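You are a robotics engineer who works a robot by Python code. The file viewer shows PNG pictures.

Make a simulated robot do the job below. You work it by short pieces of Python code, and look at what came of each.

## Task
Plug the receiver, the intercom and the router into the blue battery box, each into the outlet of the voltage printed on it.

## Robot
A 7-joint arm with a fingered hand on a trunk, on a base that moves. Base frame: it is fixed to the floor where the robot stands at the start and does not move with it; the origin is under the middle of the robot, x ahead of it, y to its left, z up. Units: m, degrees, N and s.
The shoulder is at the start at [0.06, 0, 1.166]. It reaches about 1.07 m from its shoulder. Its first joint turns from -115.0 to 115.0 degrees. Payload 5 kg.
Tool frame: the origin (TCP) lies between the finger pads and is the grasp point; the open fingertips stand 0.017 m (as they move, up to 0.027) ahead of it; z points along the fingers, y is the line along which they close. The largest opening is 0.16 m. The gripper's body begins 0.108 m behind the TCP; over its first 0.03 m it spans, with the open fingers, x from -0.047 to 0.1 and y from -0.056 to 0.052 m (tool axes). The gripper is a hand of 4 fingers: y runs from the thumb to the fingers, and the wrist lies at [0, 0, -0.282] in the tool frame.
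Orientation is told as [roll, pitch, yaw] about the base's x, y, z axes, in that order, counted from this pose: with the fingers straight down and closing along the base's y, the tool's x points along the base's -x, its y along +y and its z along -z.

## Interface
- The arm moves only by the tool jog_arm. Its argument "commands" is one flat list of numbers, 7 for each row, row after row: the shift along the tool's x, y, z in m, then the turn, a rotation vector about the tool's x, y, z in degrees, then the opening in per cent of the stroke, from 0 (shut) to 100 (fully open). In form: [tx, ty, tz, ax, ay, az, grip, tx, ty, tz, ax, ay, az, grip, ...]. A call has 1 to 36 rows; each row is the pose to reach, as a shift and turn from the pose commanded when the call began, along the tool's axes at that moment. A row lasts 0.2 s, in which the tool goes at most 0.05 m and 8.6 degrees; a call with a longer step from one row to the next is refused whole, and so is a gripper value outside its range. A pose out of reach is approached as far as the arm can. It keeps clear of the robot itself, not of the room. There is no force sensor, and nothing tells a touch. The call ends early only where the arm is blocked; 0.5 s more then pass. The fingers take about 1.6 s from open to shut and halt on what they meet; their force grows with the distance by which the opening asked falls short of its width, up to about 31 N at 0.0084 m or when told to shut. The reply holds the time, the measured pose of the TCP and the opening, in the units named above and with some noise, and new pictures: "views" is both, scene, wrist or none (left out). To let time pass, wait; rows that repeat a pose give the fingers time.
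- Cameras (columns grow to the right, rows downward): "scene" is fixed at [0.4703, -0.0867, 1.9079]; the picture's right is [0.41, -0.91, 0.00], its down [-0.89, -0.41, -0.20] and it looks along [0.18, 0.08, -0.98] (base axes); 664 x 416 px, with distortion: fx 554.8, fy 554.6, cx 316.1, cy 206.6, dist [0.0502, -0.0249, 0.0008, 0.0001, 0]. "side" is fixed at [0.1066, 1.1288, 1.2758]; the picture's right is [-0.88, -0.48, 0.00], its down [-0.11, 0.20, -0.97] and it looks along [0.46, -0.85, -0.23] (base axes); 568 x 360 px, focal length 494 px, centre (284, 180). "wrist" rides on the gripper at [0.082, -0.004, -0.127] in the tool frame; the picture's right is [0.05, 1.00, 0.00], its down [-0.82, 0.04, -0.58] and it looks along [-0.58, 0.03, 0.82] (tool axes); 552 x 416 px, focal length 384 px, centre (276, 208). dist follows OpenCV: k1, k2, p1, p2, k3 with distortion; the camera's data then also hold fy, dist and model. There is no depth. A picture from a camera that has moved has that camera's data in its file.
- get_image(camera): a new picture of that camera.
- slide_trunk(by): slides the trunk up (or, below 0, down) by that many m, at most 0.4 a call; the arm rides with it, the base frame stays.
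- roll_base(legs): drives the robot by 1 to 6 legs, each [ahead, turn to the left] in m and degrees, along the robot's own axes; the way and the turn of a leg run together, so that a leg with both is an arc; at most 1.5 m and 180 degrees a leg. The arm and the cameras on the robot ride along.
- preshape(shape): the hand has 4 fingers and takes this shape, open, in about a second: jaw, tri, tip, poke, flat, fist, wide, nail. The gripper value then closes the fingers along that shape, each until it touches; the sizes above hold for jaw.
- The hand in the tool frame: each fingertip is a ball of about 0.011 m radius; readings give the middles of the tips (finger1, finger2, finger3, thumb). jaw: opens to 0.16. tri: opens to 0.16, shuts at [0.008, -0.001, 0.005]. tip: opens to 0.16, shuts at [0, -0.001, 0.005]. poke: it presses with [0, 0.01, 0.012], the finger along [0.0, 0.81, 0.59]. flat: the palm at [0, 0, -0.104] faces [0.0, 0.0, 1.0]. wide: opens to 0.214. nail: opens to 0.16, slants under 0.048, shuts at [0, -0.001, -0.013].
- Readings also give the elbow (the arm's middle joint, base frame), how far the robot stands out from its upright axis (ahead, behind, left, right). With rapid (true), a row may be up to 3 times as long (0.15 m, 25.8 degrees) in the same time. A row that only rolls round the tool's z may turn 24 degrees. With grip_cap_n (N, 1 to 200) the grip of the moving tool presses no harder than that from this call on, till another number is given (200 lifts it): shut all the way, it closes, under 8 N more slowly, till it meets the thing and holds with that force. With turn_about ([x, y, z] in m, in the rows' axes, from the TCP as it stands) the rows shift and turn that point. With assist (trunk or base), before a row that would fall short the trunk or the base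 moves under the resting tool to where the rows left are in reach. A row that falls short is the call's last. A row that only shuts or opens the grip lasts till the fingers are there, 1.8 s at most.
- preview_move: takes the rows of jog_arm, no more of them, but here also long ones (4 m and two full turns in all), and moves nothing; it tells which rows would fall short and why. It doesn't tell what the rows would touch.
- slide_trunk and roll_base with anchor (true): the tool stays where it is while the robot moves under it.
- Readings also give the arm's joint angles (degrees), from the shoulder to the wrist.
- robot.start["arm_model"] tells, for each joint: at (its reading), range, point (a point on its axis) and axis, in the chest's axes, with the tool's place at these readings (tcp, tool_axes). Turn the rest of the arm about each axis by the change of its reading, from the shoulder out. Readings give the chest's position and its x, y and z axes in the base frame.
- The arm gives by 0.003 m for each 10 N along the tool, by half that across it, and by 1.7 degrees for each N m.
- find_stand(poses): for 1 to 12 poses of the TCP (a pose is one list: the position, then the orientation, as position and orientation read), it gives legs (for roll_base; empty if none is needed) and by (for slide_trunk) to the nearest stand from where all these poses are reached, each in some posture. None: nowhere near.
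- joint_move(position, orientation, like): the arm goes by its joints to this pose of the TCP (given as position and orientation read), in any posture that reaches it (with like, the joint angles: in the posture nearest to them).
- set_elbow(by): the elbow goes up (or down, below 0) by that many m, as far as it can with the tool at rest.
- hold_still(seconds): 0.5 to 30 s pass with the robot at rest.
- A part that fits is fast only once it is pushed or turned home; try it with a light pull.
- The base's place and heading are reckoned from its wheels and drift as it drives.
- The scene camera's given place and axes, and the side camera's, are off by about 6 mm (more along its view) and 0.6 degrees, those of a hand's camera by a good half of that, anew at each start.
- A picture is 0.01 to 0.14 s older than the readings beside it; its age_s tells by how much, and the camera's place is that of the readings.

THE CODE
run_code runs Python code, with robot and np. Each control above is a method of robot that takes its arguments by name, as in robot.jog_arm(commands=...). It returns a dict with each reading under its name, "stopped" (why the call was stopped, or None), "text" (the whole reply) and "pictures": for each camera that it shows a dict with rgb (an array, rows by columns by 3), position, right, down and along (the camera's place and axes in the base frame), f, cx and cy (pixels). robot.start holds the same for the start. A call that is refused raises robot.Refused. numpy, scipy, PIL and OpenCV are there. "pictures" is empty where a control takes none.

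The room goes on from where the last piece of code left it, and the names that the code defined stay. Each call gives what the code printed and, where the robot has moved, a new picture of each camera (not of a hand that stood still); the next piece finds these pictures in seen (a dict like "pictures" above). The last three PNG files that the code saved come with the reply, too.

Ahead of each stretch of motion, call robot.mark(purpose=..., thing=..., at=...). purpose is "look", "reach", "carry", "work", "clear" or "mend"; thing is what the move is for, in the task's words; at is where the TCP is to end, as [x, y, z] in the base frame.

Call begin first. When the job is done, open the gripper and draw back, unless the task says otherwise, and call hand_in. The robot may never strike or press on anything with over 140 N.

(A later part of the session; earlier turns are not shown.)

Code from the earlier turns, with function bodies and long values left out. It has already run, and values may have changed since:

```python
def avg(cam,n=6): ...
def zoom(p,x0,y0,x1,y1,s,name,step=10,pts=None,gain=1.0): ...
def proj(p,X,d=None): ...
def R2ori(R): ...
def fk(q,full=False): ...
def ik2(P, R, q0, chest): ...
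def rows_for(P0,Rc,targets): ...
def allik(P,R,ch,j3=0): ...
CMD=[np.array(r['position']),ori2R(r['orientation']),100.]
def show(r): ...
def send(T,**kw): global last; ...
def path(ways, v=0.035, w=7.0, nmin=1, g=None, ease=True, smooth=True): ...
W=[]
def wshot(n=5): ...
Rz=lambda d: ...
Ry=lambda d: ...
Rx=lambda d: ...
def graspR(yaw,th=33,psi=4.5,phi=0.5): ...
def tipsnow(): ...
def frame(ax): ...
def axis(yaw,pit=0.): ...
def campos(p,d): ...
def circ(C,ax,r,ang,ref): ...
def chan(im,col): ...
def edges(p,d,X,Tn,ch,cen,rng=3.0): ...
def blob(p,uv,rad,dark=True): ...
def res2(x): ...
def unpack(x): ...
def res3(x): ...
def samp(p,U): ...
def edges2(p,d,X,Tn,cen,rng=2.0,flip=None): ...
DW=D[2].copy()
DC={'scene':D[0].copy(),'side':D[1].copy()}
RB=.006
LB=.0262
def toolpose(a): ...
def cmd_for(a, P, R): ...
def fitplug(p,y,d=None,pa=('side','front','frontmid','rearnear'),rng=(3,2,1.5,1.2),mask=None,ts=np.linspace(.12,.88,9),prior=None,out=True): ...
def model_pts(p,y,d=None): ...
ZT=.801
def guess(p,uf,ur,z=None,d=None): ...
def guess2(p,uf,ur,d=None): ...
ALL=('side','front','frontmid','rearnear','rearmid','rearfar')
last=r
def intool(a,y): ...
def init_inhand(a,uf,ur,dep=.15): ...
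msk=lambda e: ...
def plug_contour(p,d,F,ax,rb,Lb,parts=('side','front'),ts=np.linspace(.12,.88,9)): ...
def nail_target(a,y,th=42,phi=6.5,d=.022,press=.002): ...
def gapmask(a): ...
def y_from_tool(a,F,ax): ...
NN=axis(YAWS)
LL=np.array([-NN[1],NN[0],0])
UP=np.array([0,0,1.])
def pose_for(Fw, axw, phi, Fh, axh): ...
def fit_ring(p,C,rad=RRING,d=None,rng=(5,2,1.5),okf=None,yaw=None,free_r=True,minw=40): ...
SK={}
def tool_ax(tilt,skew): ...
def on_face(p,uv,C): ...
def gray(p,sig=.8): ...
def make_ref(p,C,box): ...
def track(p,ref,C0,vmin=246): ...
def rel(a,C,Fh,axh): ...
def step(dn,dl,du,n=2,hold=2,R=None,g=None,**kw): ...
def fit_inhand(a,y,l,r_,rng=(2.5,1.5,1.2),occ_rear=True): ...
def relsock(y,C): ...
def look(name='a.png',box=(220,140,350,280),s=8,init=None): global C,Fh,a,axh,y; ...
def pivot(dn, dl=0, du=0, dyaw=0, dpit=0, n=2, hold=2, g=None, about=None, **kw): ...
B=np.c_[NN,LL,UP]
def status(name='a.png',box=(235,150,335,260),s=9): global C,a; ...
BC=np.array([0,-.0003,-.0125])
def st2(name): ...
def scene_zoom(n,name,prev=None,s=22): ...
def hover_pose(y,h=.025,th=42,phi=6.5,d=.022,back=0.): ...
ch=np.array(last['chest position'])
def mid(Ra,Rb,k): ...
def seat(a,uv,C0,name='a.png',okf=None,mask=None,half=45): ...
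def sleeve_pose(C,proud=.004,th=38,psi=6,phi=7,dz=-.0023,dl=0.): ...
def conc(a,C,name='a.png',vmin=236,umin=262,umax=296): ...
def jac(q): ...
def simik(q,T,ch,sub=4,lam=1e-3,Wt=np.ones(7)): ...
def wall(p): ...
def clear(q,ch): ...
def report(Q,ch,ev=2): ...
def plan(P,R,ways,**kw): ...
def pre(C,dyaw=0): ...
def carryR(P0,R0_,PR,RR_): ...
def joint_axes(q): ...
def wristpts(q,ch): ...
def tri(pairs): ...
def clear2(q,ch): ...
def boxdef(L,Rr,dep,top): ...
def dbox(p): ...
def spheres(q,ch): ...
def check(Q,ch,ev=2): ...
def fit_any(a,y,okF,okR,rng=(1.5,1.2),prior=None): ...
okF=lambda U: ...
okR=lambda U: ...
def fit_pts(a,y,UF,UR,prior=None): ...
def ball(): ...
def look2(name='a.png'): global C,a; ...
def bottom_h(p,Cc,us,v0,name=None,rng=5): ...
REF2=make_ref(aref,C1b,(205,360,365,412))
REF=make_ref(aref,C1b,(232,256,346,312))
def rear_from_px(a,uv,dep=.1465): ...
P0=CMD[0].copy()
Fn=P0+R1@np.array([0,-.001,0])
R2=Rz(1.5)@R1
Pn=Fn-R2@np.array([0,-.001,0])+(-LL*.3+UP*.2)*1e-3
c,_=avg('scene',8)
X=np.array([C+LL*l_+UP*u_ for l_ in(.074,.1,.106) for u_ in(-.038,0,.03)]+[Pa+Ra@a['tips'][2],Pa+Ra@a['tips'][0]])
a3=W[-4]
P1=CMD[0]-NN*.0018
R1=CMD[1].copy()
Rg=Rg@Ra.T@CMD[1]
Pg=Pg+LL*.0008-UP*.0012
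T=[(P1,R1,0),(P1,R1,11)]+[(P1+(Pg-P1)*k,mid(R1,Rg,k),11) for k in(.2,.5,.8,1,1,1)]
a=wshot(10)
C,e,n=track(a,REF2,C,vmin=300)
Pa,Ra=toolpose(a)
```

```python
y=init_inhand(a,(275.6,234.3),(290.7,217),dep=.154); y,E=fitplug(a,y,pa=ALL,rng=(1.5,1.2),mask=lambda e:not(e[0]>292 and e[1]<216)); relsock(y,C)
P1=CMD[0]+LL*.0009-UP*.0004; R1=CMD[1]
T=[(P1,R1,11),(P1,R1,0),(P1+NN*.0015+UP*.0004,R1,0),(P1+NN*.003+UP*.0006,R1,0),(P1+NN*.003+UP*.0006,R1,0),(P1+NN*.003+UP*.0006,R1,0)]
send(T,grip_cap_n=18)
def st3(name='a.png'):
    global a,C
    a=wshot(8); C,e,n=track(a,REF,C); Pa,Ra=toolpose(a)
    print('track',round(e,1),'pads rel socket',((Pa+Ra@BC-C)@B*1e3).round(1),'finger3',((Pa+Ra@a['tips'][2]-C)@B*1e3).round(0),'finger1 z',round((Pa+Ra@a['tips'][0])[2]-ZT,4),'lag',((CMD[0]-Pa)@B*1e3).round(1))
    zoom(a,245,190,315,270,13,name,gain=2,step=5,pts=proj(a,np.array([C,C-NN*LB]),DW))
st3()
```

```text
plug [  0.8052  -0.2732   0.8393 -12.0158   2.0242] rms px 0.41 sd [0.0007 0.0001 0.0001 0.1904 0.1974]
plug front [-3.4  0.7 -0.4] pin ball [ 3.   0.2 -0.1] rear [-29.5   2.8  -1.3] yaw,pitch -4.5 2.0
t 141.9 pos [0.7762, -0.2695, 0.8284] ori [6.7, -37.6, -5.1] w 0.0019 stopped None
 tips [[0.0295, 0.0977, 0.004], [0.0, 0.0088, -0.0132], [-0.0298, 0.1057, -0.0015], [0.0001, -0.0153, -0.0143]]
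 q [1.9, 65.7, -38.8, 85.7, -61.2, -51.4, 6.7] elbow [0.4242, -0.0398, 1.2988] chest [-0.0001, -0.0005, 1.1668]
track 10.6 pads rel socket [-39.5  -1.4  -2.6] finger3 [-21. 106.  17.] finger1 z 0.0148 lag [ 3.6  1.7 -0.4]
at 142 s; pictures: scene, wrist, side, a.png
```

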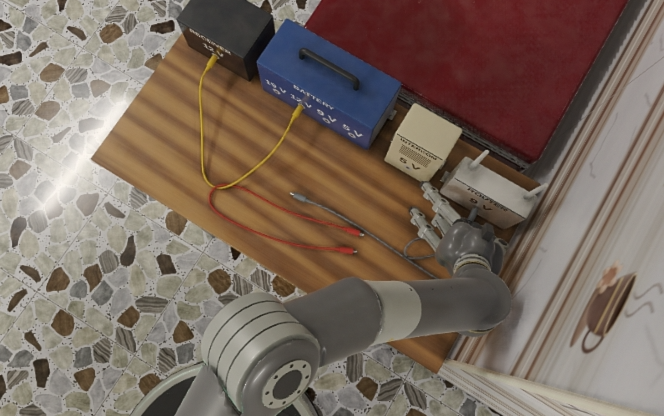

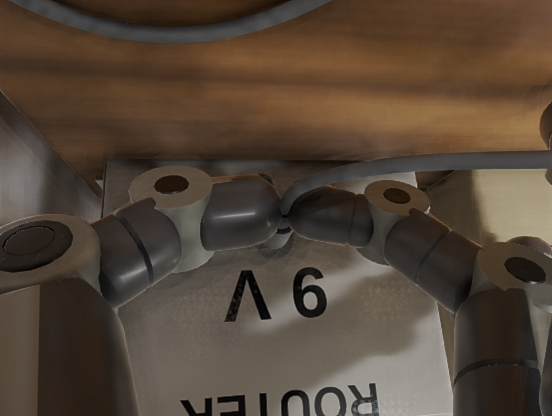

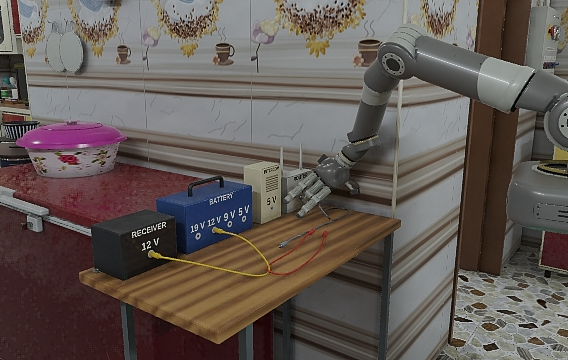

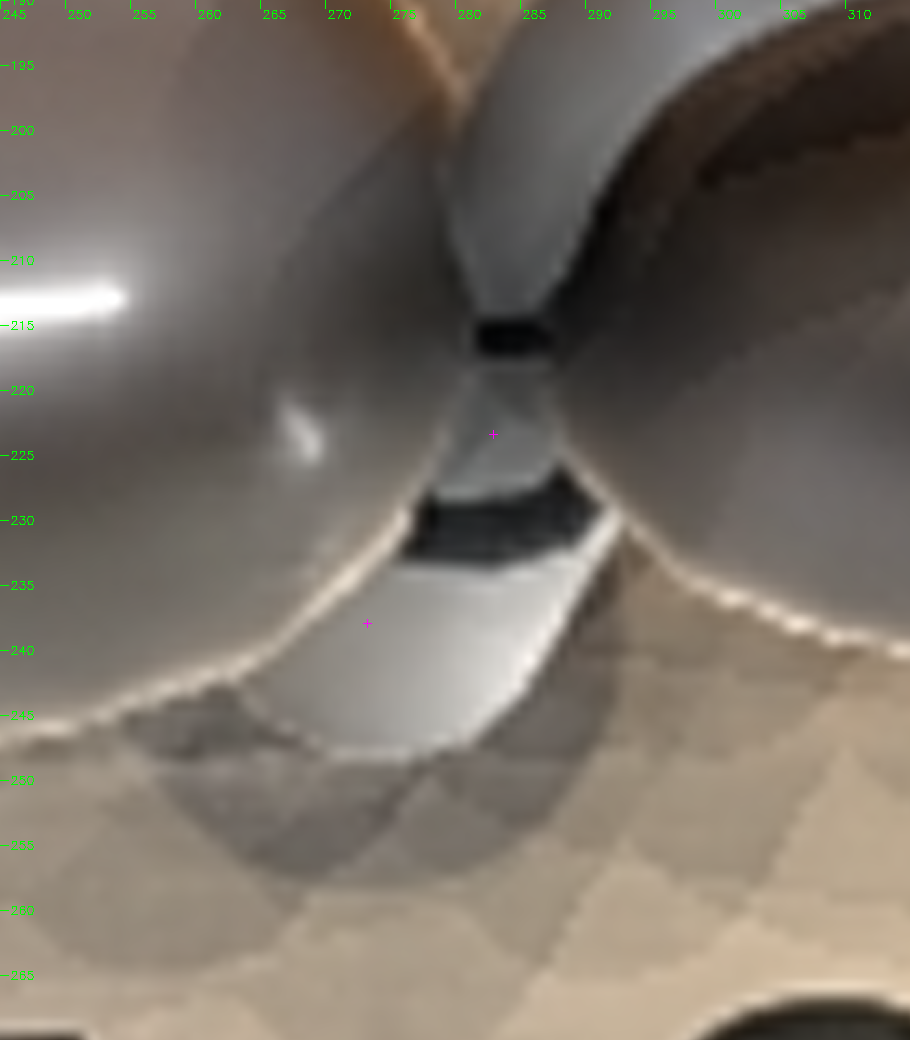

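```python
step(5.5,0,0,n=4,hold=2)
st3('b.png'); conc(a,C)
```

```text
t 143.2 pos [0.7811, -0.2696, 0.8276] ori [6.8, -37.7, -5.2] w 0.0018 stopped None
 tips [[0.0299, 0.094, 0.005], [0.0, 0.0088, -0.0132], [-0.0301, 0.095, 0.0053], [0.0004, -0.0138, -0.0152]]
 q [2.1, 66.1, -38.7, 84.6, -61.9, -51.2, 7.8] elbow [0.4248, -0.0371, 1.2987] chest [-0.0003, -0.0005, 1.1668]
track 8.0 pads rel socket [-34.6  -1.6  -2.4] finger3 [-11.  96.  11.] finger1 z 0.0135 lag [ 3.6  2.6 -0.4]
ring [ 0.8081 -0.2746  0.8408] 0.00879 [275.1263 236.5775] 16 front circle offset mm [ 0.   -0.14 -0.47] 15 view slope l,u [ 0.164 -0.221]
at 143 s; pictures: scene, wrist, side, b.png, a.png
```

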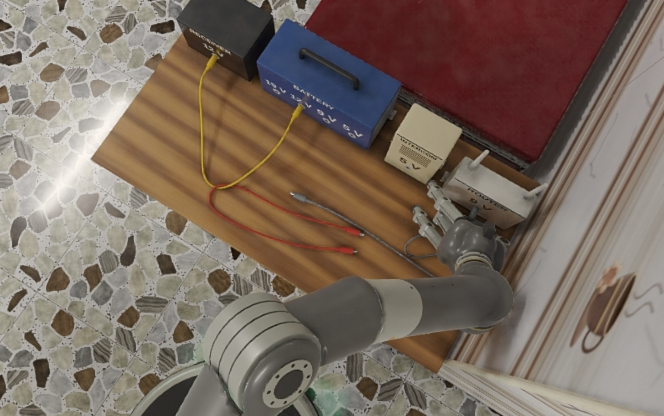

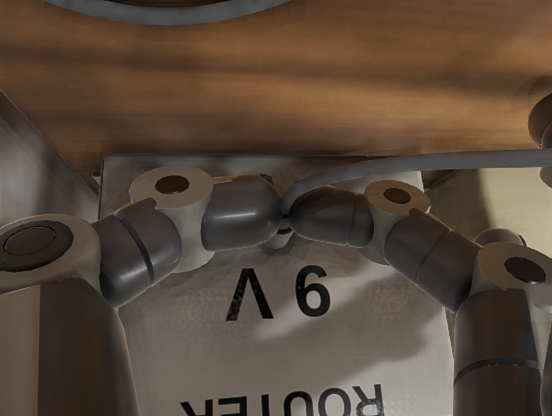

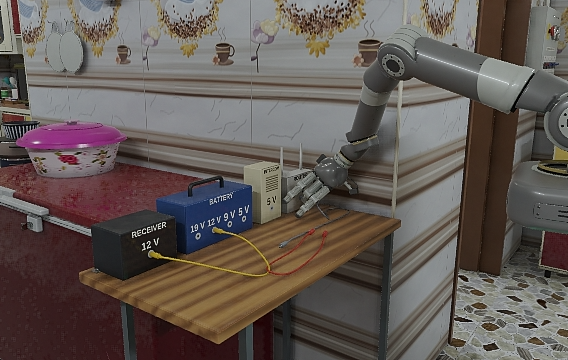

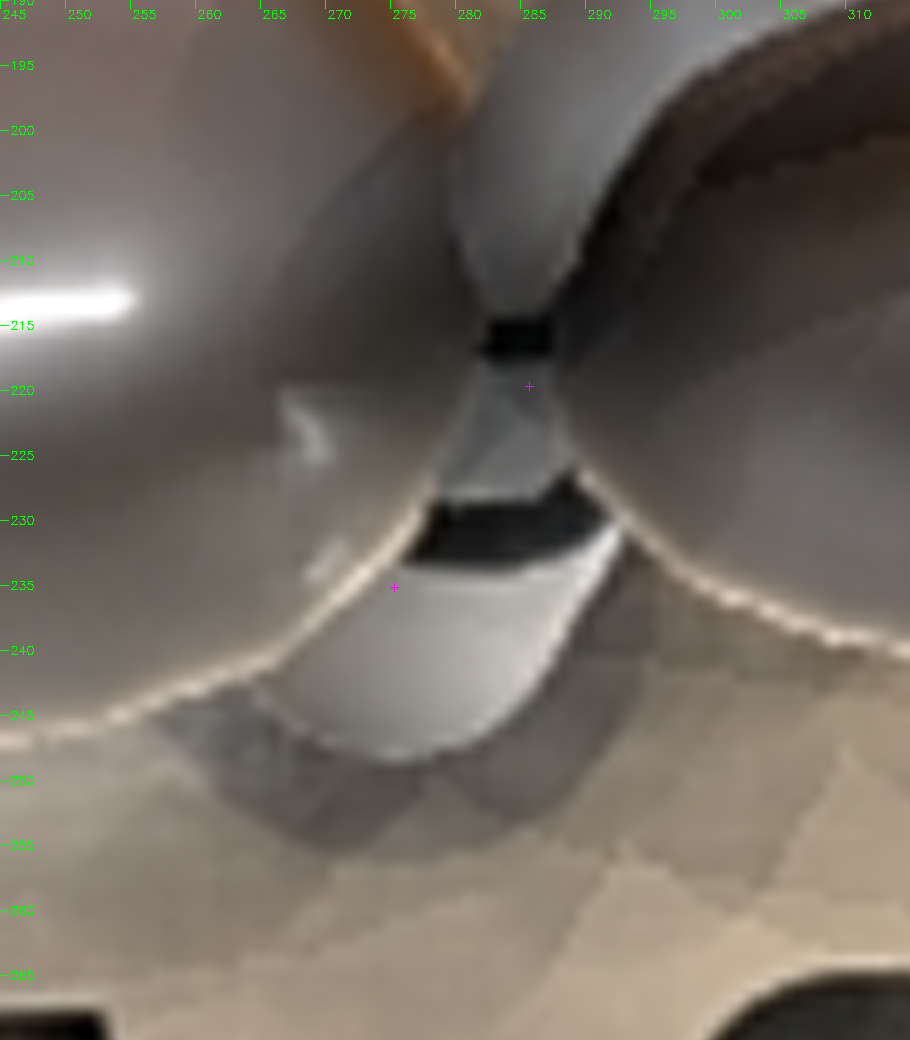

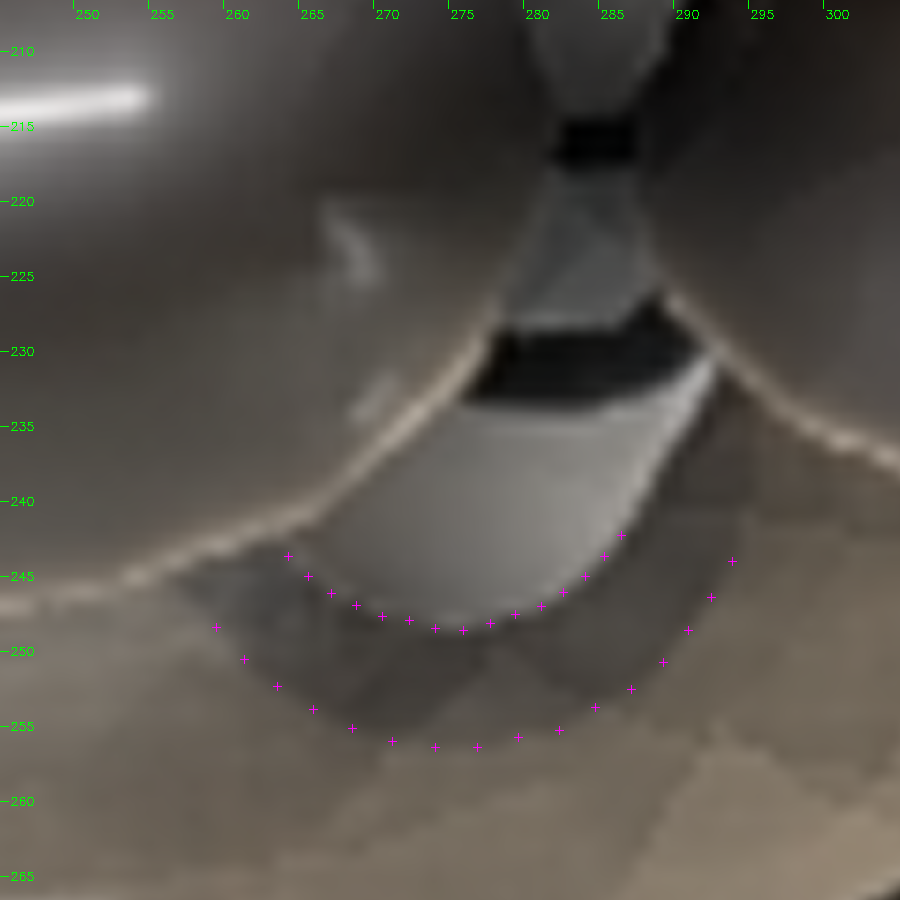

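```python
robot.mark(purpose='work',thing="grey plug in the router: light pull check",at=[float(v) for v in CMD[0]-NN*.005])
step(-5.0,-.5,0,n=2,hold=2)
st3('b.png'); conc(a,C)
c,_=avg('scene',8); zoom(c,280,165,375,265,10,'c.png',step=5,gain=1.3);
```

```text
t 144.1 pos [0.781, -0.2701, 0.8287] ori [6.8, -37.7, -5.0] w 0.0012 stopped None
 tips [[0.0299, 0.094, 0.005], [0.0, 0.0088, -0.0132], [-0.0301, 0.095, 0.0053], [-0.0001, -0.015, -0.0144]]
 q [2.0, 65.9, -38.7, 85.0, -61.8, -51.3, 7.6] elbow [0.4237, -0.0396, 1.2973] chest [0.0012, 0.0009, 1.1666]
track 8.4 pads rel socket [-35.2  -1.   -1.2] finger3 [-12.  97.  12.] finger1 z 0.0154 lag [ 0.7  2.2 -2.2]
ring [ 0.8066 -0.275   0.841 ] 0.00915 [273.4302 233.4174] 14 front circle offset mm [-0.   -0.12  0.14] 11 view slope l,u [ 0.162 -0.231]
at 144 s; pictures: scene, wrist, side, b.png, a.png, c.png
```

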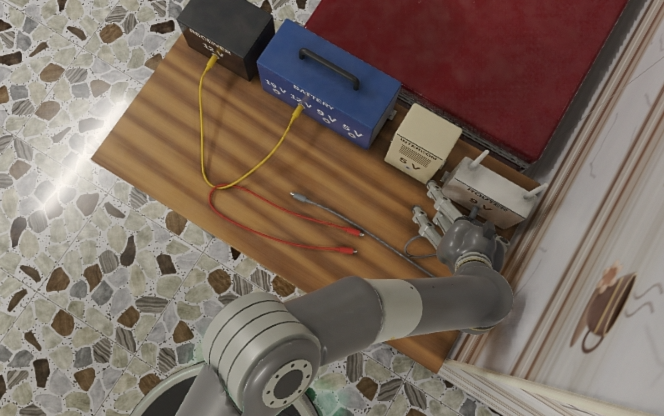

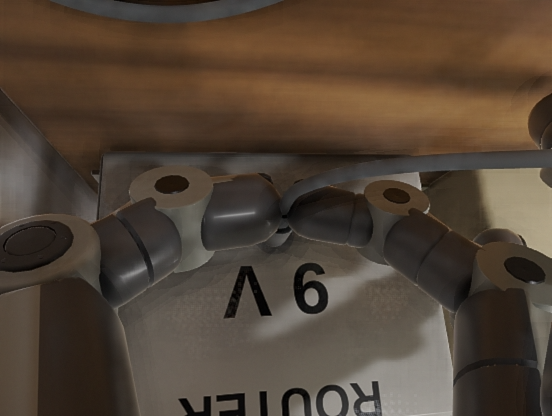

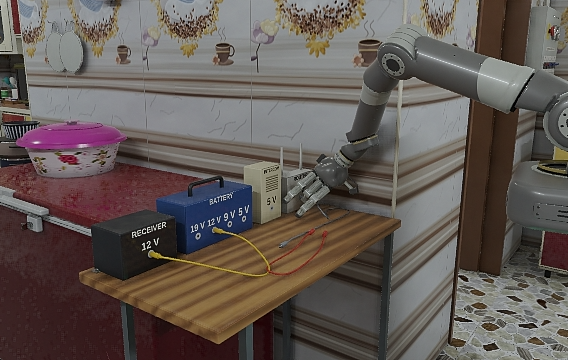

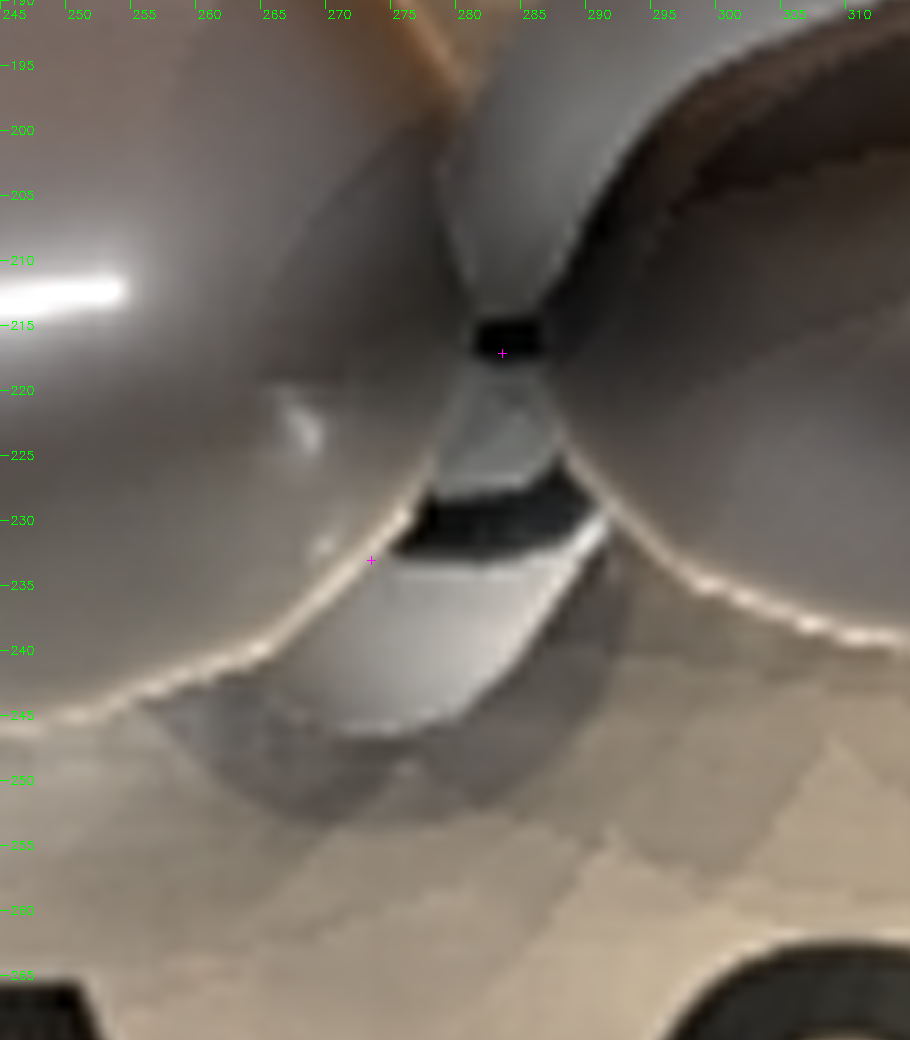

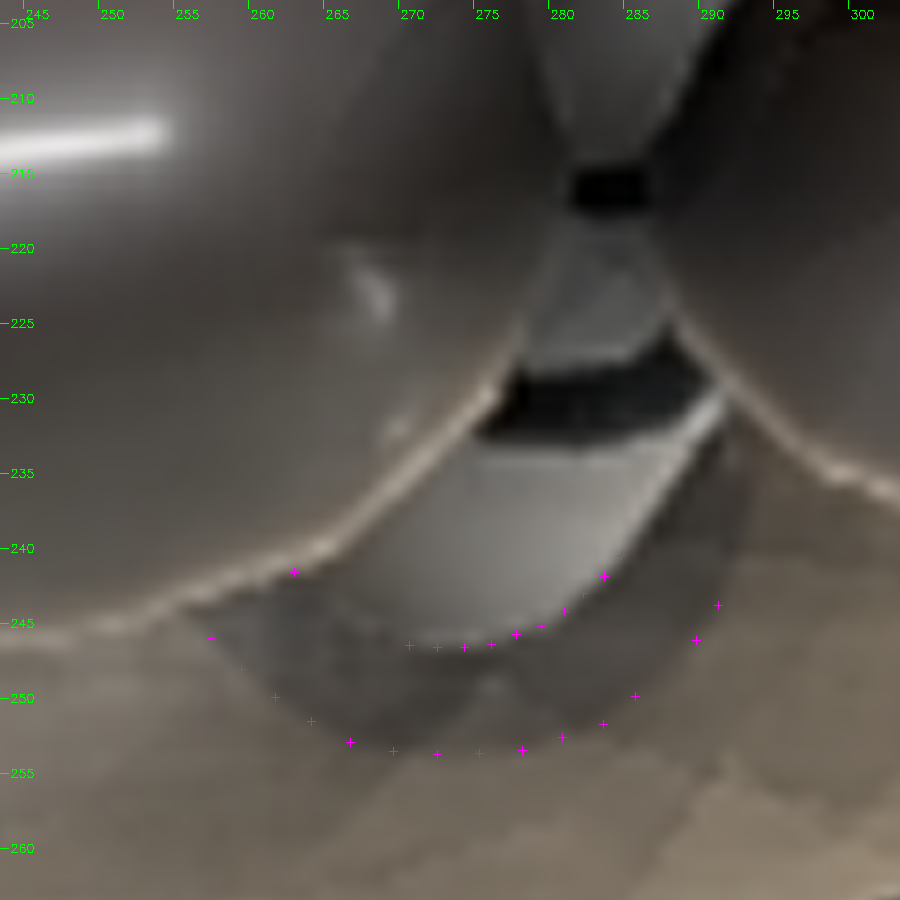

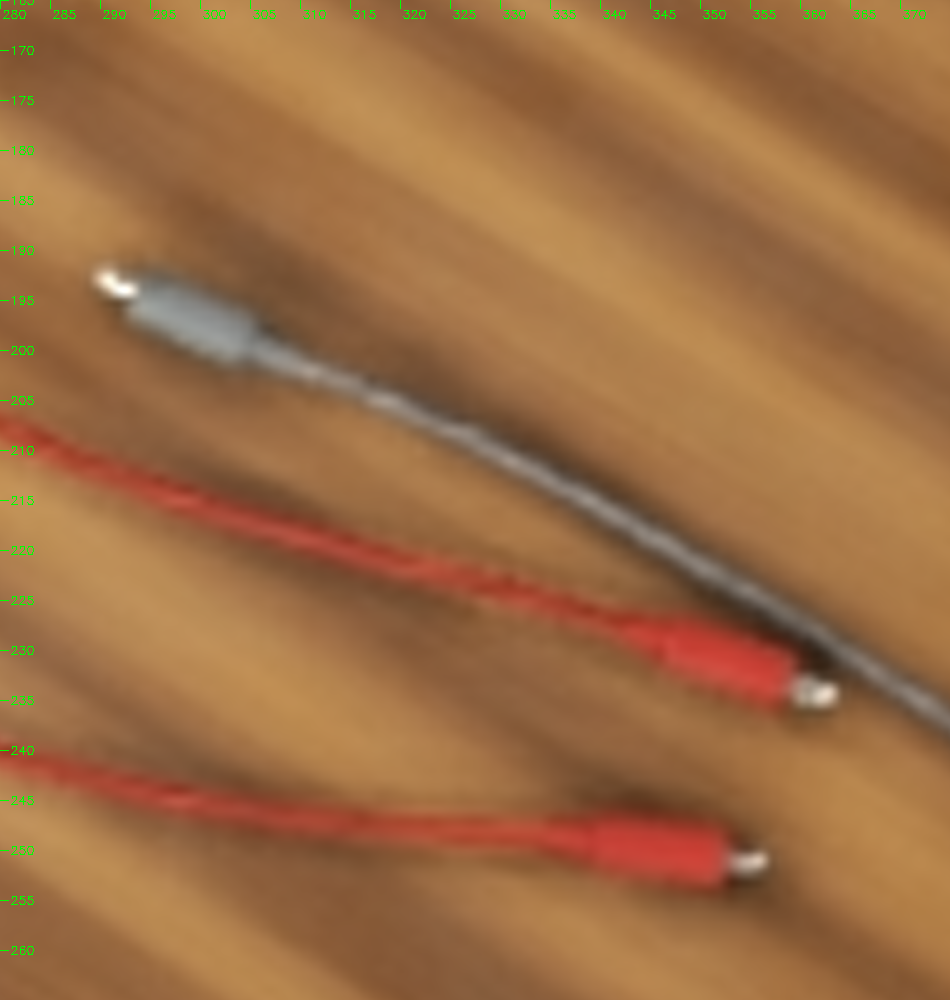

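```python
gB=guess(c,(292.9,194.4),(304.8,199.3),d=DC['scene'])+np.array([.0015,.0035,0,-1.5,0]); print(gB)
PB,RB_=hover_pose(gB,th=37,phi=8.3,d=.021,h=.026)
Pc,R0_=CMD[0].copy(),CMD[1].copy(); P1=Pc+NN*.0005+UP*.0015
T0=[(P1,R0_,7),(P1,R0_,13),(P1,R0_,13),(P1-NN*.003+UP*.008,R0_,13),(Pc-NN*.009+UP*.026+LL*.002,R0_,13),(Pc-NN*.009+UP*.026+LL*.002,R0_,13)]
sv=list(CMD); CMD[2]=13
T1=plan(T0[-1][0],R0_,[(np.array([.735,-.215,.905]),mid(R0_,RB_,.08)),(np.array([.70,-.06,.905]),mid(R0_,RB_,.6)),(PB+np.array([0,-.01,.022]),mid(R0_,RB_,.97)),(PB,RB_)],v=.03,w=7); CMD[:]=sv
T1+=[T1[-1]]*2
Q=simik(last['joint angles'],T0+T1,ch,sub=2); check(Q,ch,2)
print(robot.preview_move(commands=rows_for(CMD[0],CMD[1],T0+T1))['text'])
```

```text
[ 0.6898  0.0692  0.807  89.7452  0.    ]
0 [  2.  66. -39.  85. -62. -52.   8.] box 0.006 f3c itc wall 0.014 wr table 0.012 f1c
2 [  2.  66. -39.  85. -62. -52.   8.] box 0.006 f3c itc wall 0.014 wr table 0.012 f1c
4 [  1.  62. -40.  88. -63. -52.   8.] box 0.015 f3c itc wall 0.016 wr table 0.036 f1c
6 [  0.  60. -40.  90. -64. -53.   8.] box 0.026 f3c itc wall 0.019 wr table 0.048 f1c
8 [ -3.  54. -42.  98. -66. -56.   5.] box 0.065 thumb2 rtr wall 0.036 wr table 0.087 f1c
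10 [ -3.  52. -41.  99. -69. -63.   0.] box 0.073 thumb2 rtr wall 0.042 wr table 0.089 f1c
12 [ -3.  52. -39.  97. -73. -70.  -3.] box 0.074 thumb rtr wall 0.053 wr table 0.089 f1c
14 [ -4.  53. -37.  95. -77. -76.  -5.] box 0.069 thumb itc wall 0.072 wr table 0.090 f1c
16 [ -5.  54. -36.  90. -81. -82.  -7.] box 0.066 thumb itc wall 0.097 wr table 0.091 f1c
18 [ -5.  57. -33.  85. -84. -87.  -9.] box 0.066 thumb itc wall 0.129 wr table 0.078 f1c
20 [ -6.  63. -31.  77. -87. -92. -11.] box 0.067 thumb bat wall 0.167 wr table 0.052 f1c
22 [ -6.  68. -29.  71. -88. -94. -12.] box 0.066 thumb bat wall 0.191 wr table 0.020 f1c
24 [ -6.  68. -29.  71. -88. -94. -12.] box 0.066 thumb bat wall 0.191 wr table 0.020 f1c
every row is in reach
fingertips at the last pose, as now bent (base frame): [[0.592, 0.025, 0.825], [0.681, 0.038, 0.844], [0.597, 0.073, 0.86], [0.705, 0.037, 0.842]]
at 144 s; pictures: scene, wrist, side
```

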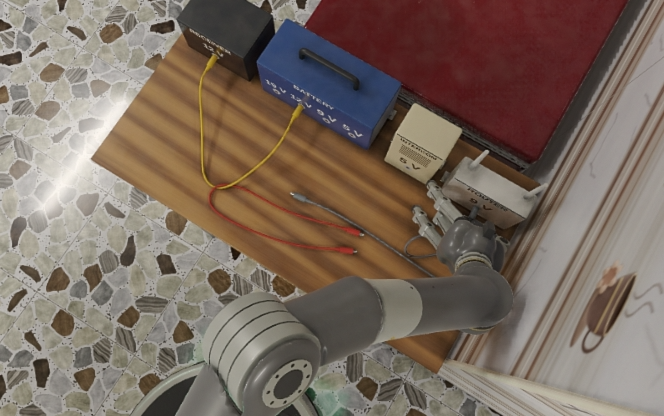

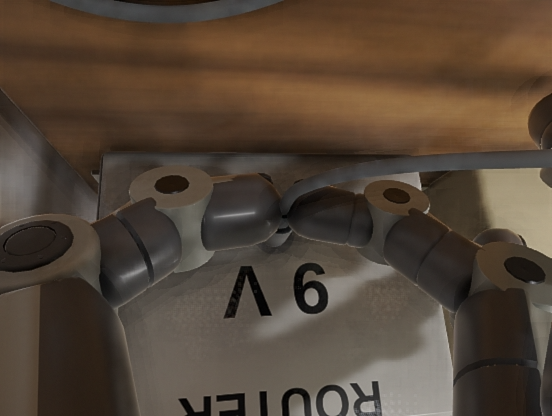

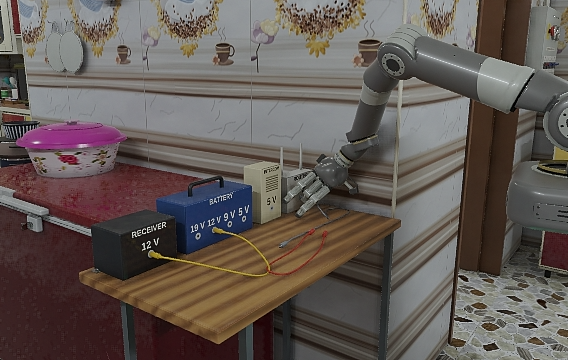

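```python
robot.mark(purpose='clear',thing="grey plug in the router",at=[float(v) for v in T0[-1][0]])
send(T0)
a=wshot(10); C,e,n=track(a,REF2,C,vmin=290); u=proj(a,C,DW)[0]; print(C,e,u)
Cn,y=seat(a,u,C,okf=lambda E:(E[:,1]>u[1]-8)&(E[:,0]>259),mask=lambda e:e[0]>259 and not(e[0]>283 and e[1]<u[1]-22))
```

```text
t 146.4 pos [0.7706, -0.2655, 0.855] ori [6.7, -37.8, -4.9] w 0.0208 stopped None
 tips [[0.03, 0.1187, -0.0096], [0.0, 0.0213, -0.0122], [-0.0303, 0.1247, -0.0154], [0.0009, -0.0228, -0.0138]]
 q [0.9, 62.2, -39.6, 88.4, -63.2, -51.9, 7.7] elbow [0.417, -0.0307, 1.3224] chest [0.0009, 0.0011, 1.1666]
[ 0.8074 -0.2738  0.8408] 22.362901725470483 [261.4283 184.9916]
ring [ 0.8073 -0.2741  0.8408] 0.00938192888989243 [260.9478 184.9059] 14
plug [ 0.8171 -0.2732  0.8377 -5.9382  1.0438] rms px 0.35 sd [0.0013 0.0001 0.0004 0.3601 0.34  ]
plug front [ 9.6  2.1 -3.1] pin ball [16.1  2.3 -3. ] rear [-16.6   1.4  -3.6] yaw,pitch 1.6 1.0
at 146 s; pictures: scene, wrist, side, a.png
```

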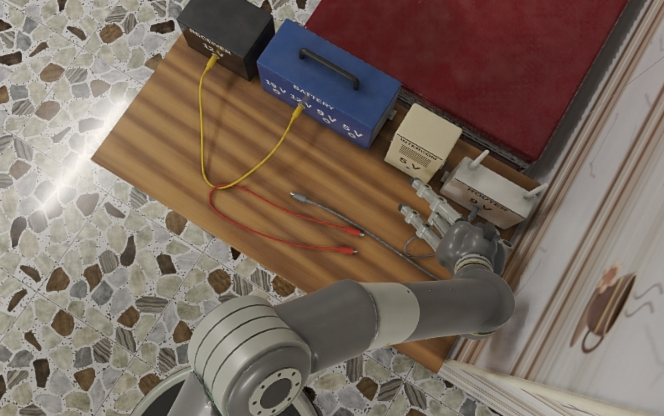

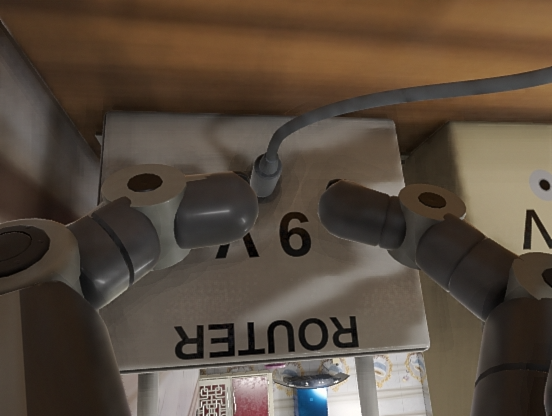

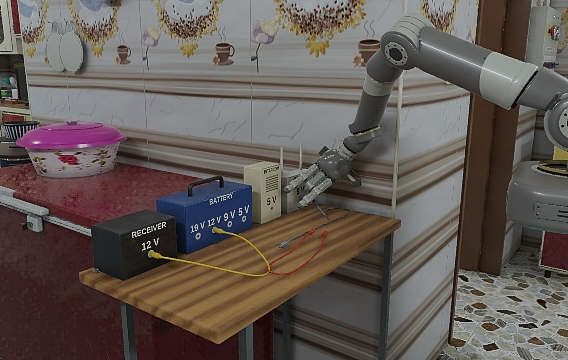

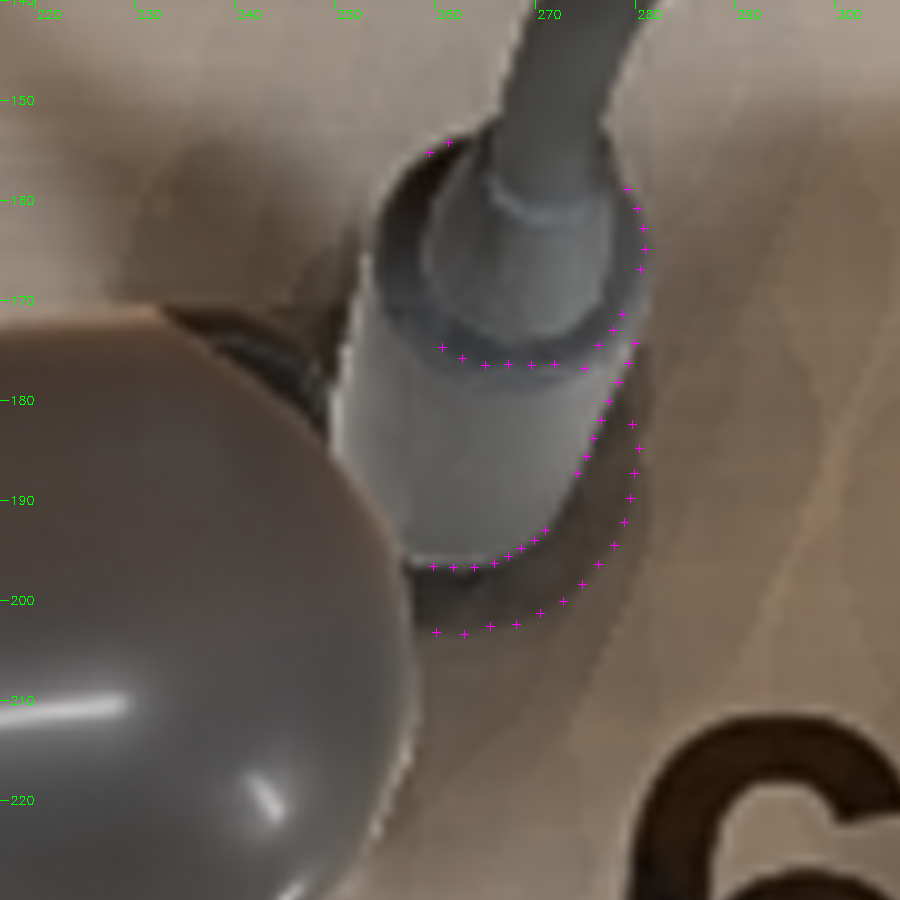

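```python
print('rear predicted at home',proj(a,Cn-NN*LB,DW),'seen (267.5,165.7)')
SK['rtr']=Cn.copy()
robot.mark(purpose='reach',thing="grey lead's free plug (for the battery box 9 V outlet)",at=[float(v) for v in PB-UP*.027])
send(T1)
a=wshot(); zoom(a,230,90,330,190,9,'a.png',gain=1.3,pts=model_pts(a,gB));
```

```text
rear predicted at home [[268.3896 163.4321]] seen (267.5,165.7)
t 150.3 pos [0.6885, 0.0464, 0.8323] ori [10.4, -36.3, 83.5] w 0.0208 stopped None
 tips [[0.0307, 0.1246, -0.0147], [0.0, 0.0213, -0.0122], [-0.0303, 0.1247, -0.0154], [0.0009, -0.0228, -0.0138]]
 q [-6.1, 67.3, -28.9, 71.2, -88.3, -93.9, -11.9] elbow [0.43, 0.0227, 1.284] chest [0.0, -0.0007, 1.166]
at 150 s; pictures: scene, wrist, side, a.png
```

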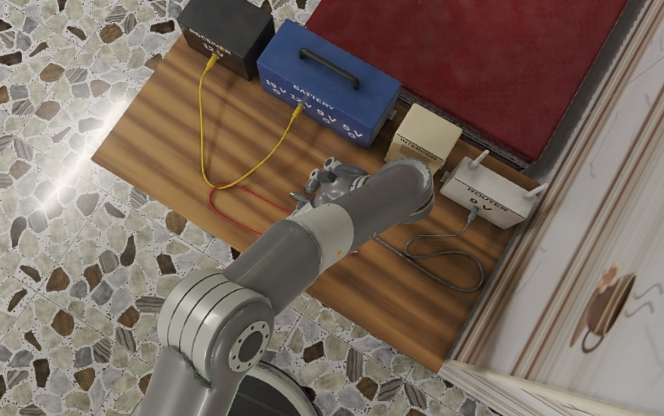

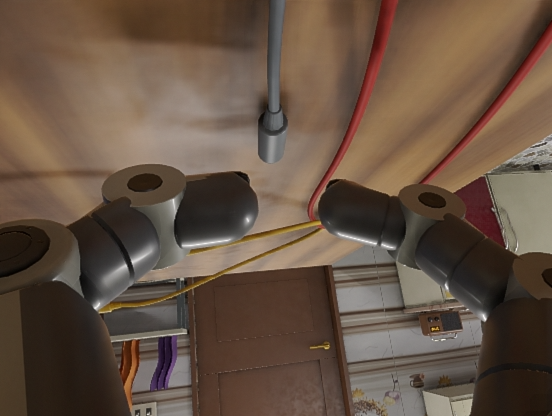

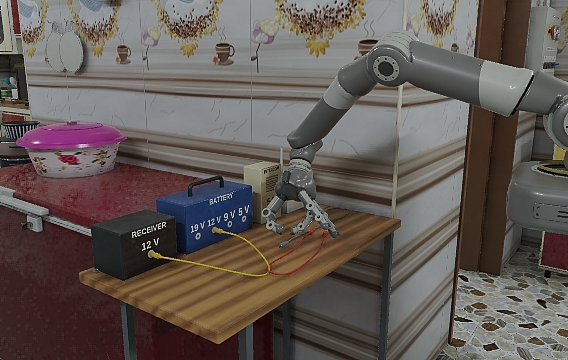

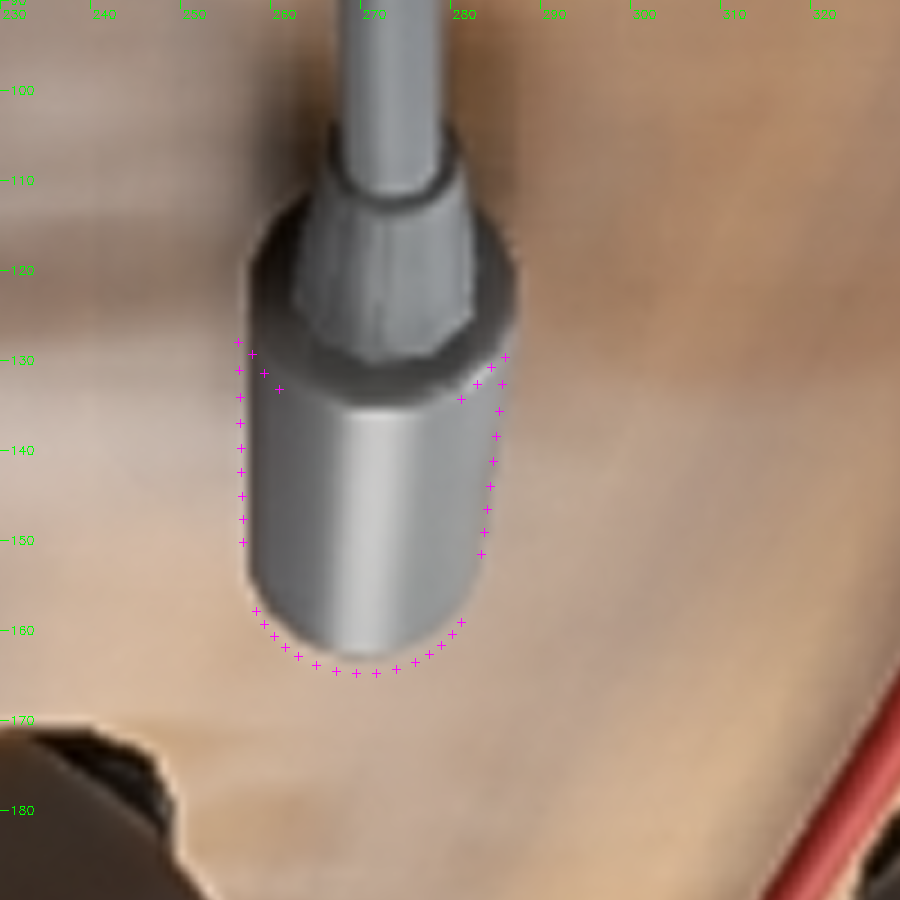

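```python
def hoverfit(a,uf,ur):
    y=guess2(a,uf,ur); y,E=fitplug(a,y,pa=ALL,rng=(2,1.5,1.2),prior=lambda y:[(min(y[2],y[2]-LB*np.sin(np.radians(y[4])))-ZT-RB)/.0007]); return y,E
y,E=hoverfit(a,(270.7,150),(272.7,121.5))
Pa,Ra=toolpose(a); print('lag',(CMD[0]-Pa).round(4),(CMD[0]-np.array(last['position'])).round(4))
assert np.linalg.norm(y[:2]-gB[:2])<.005
Pt,Rt=nail_target(a,y,th=40,phi=8.5,d=.0215,press=.001); print(Pt-CMD[0],R2ori(Rt))
P0,R0_=CMD[0].copy(),CMD[1].copy()
send([(P0+(Pt-P0)*k,mid(R0_,Rt,min(1,k*1.4)),13) for k in(.35,.7,.92,1,1,1)])
a=wshot(); zoom(a,220,140,350,270,7,'a.png',gain=1.3,pts=model_pts(a,y)); print(toolpose(a)[0]-CMD[0],np.array(last['position'])-CMD[0])
```

```text
plug [ 0.6895  0.0708  0.8053 89.1588  0.    ] rms px 0.37 sd [0.0001 0.0007 0.0003 0.1865 0.2561]
lag [ 0.001  -0.0009 -0.0016] [-0.0002 -0.0006 -0.0007]
[ 0.0005  0.0003 -0.0287] [ 10.9442 -39.6493  82.1519]
t 151.7 pos [0.691, 0.0482, 0.8065] ori [10.3, -39.5, 82.7] w 0.0208 stopped None
 tips [[0.0307, 0.1246, -0.0147], [0.0, 0.0213, -0.0122], [-0.0303, 0.1247, -0.0154], [0.0009, -0.022, -0.0155]]
 q [-3.7, 70.8, -26.8, 69.2, -86.1, -93.5, -14.0] elbow [0.4353, 0.0082, 1.2583] chest [-0.0002, -0.0007, 1.166]
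[-0.0005  0.0004  0.004 ] [0.0023 0.0021 0.0036]
at 152 s; pictures: scene, wrist, side, a.png
```

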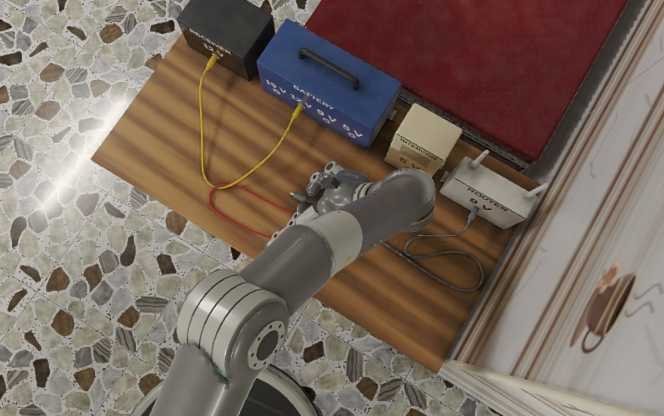

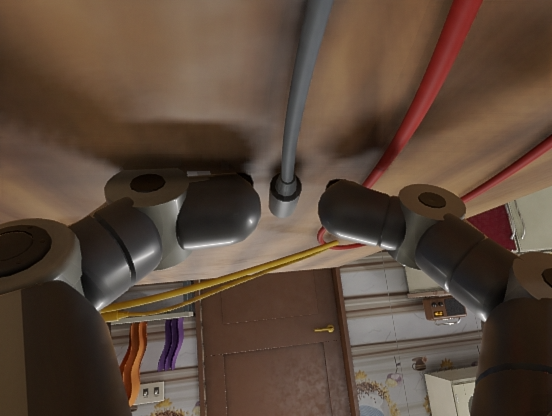

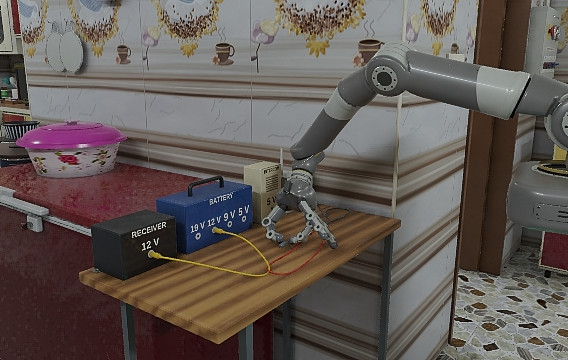

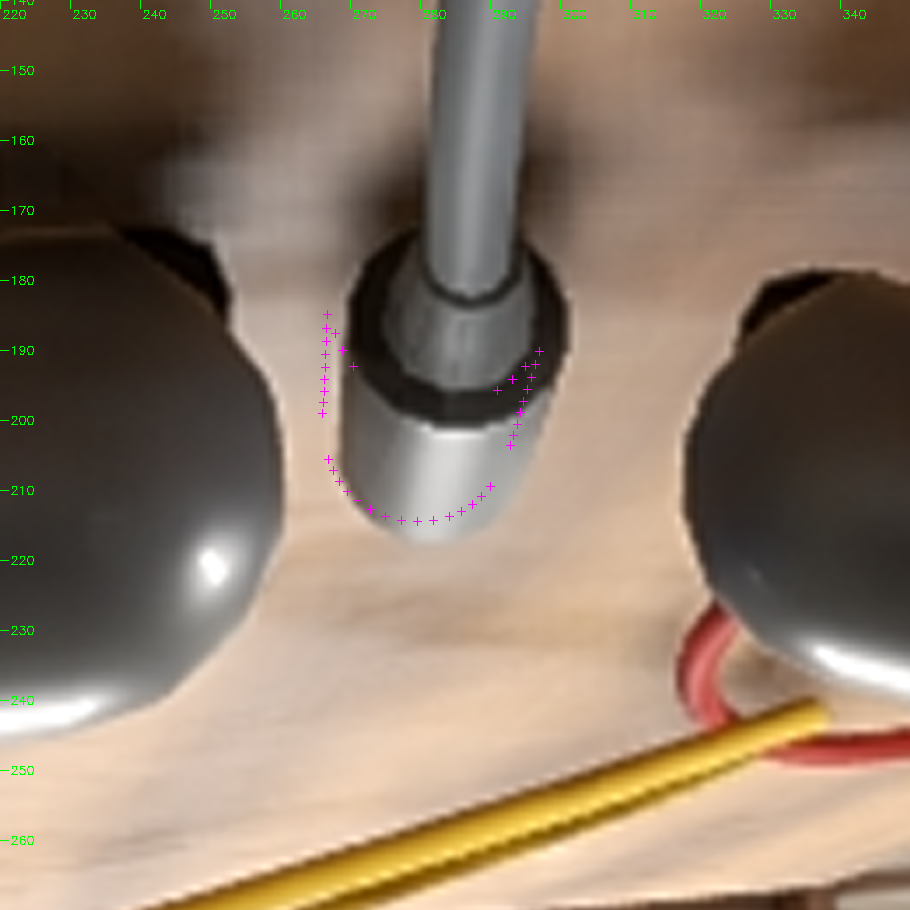

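```python
P1=CMD[0]+UP*.0013+np.array([-.001,0,0]); R1=CMD[1]
send([(P1,R1,13),(P1,R1,0)],grip_cap_n=5)
C=np.array([.8520,.0685,.8403])
robot.mark(purpose='carry',thing="grey lead's plug to the battery box 9 V outlet",at=[float(v) for v in C-NN*.05])
send([(P1+UP*h,R1,0) for h in(.004,.011,.019,.025,.025)])
a=wshot(); l,r_=gapmask(a); print(l,r_)
y,E=fit_inhand(a,y_from_tool(a,np.array([-.018,-.001,.0145]),tool_ax(39,-.5)),l,r_); Fh,axh=intool(a,y)
zoom(a,250,160,315,235,12,'a.png',gain=1.6,pts=E);
```

```text
t 153.4 pos [0.6872, 0.046, 0.806] ori [10.6, -39.4, 82.4] w 0.0033 stopped None
 tips [[0.03, 0.1169, -0.0081], [-0.0002, 0.0108, -0.0107], [-0.0304, 0.1158, -0.0082], [0.0007, -0.0171, -0.0145]]
 q [-3.8, 70.6, -26.8, 69.6, -86.2, -93.6, -14.0] elbow [0.4362, 0.0067, 1.2639] chest [0.0, -0.0007, 1.166]
t 154.7 pos [0.6884, 0.0447, 0.8313] ori [10.9, -39.8, 82.2] w 0.0025 stopped None
 tips [[0.0293, 0.1089, -0.0025], [-0.0002, 0.0108, -0.0107], [-0.0301, 0.1095, -0.0032], [-0.0006, -0.0175, -0.0128]]
 q [-3.6, 68.2, -26.7, 70.5, -86.7, -95.2, -12.3] elbow [0.4323, 0.0058, 1.277] chest [0.0002, -0.0006, 1.166]
277 289
inhand rms 0.44 27 sd [0.0003 0.0007 0.0002 0.6304 0.2337]
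front in tool [-0.0187 -0.0016  0.0128] tilt 35.6 skew 0.4
at 155 s; pictures: scene, wrist, side, a.png
```

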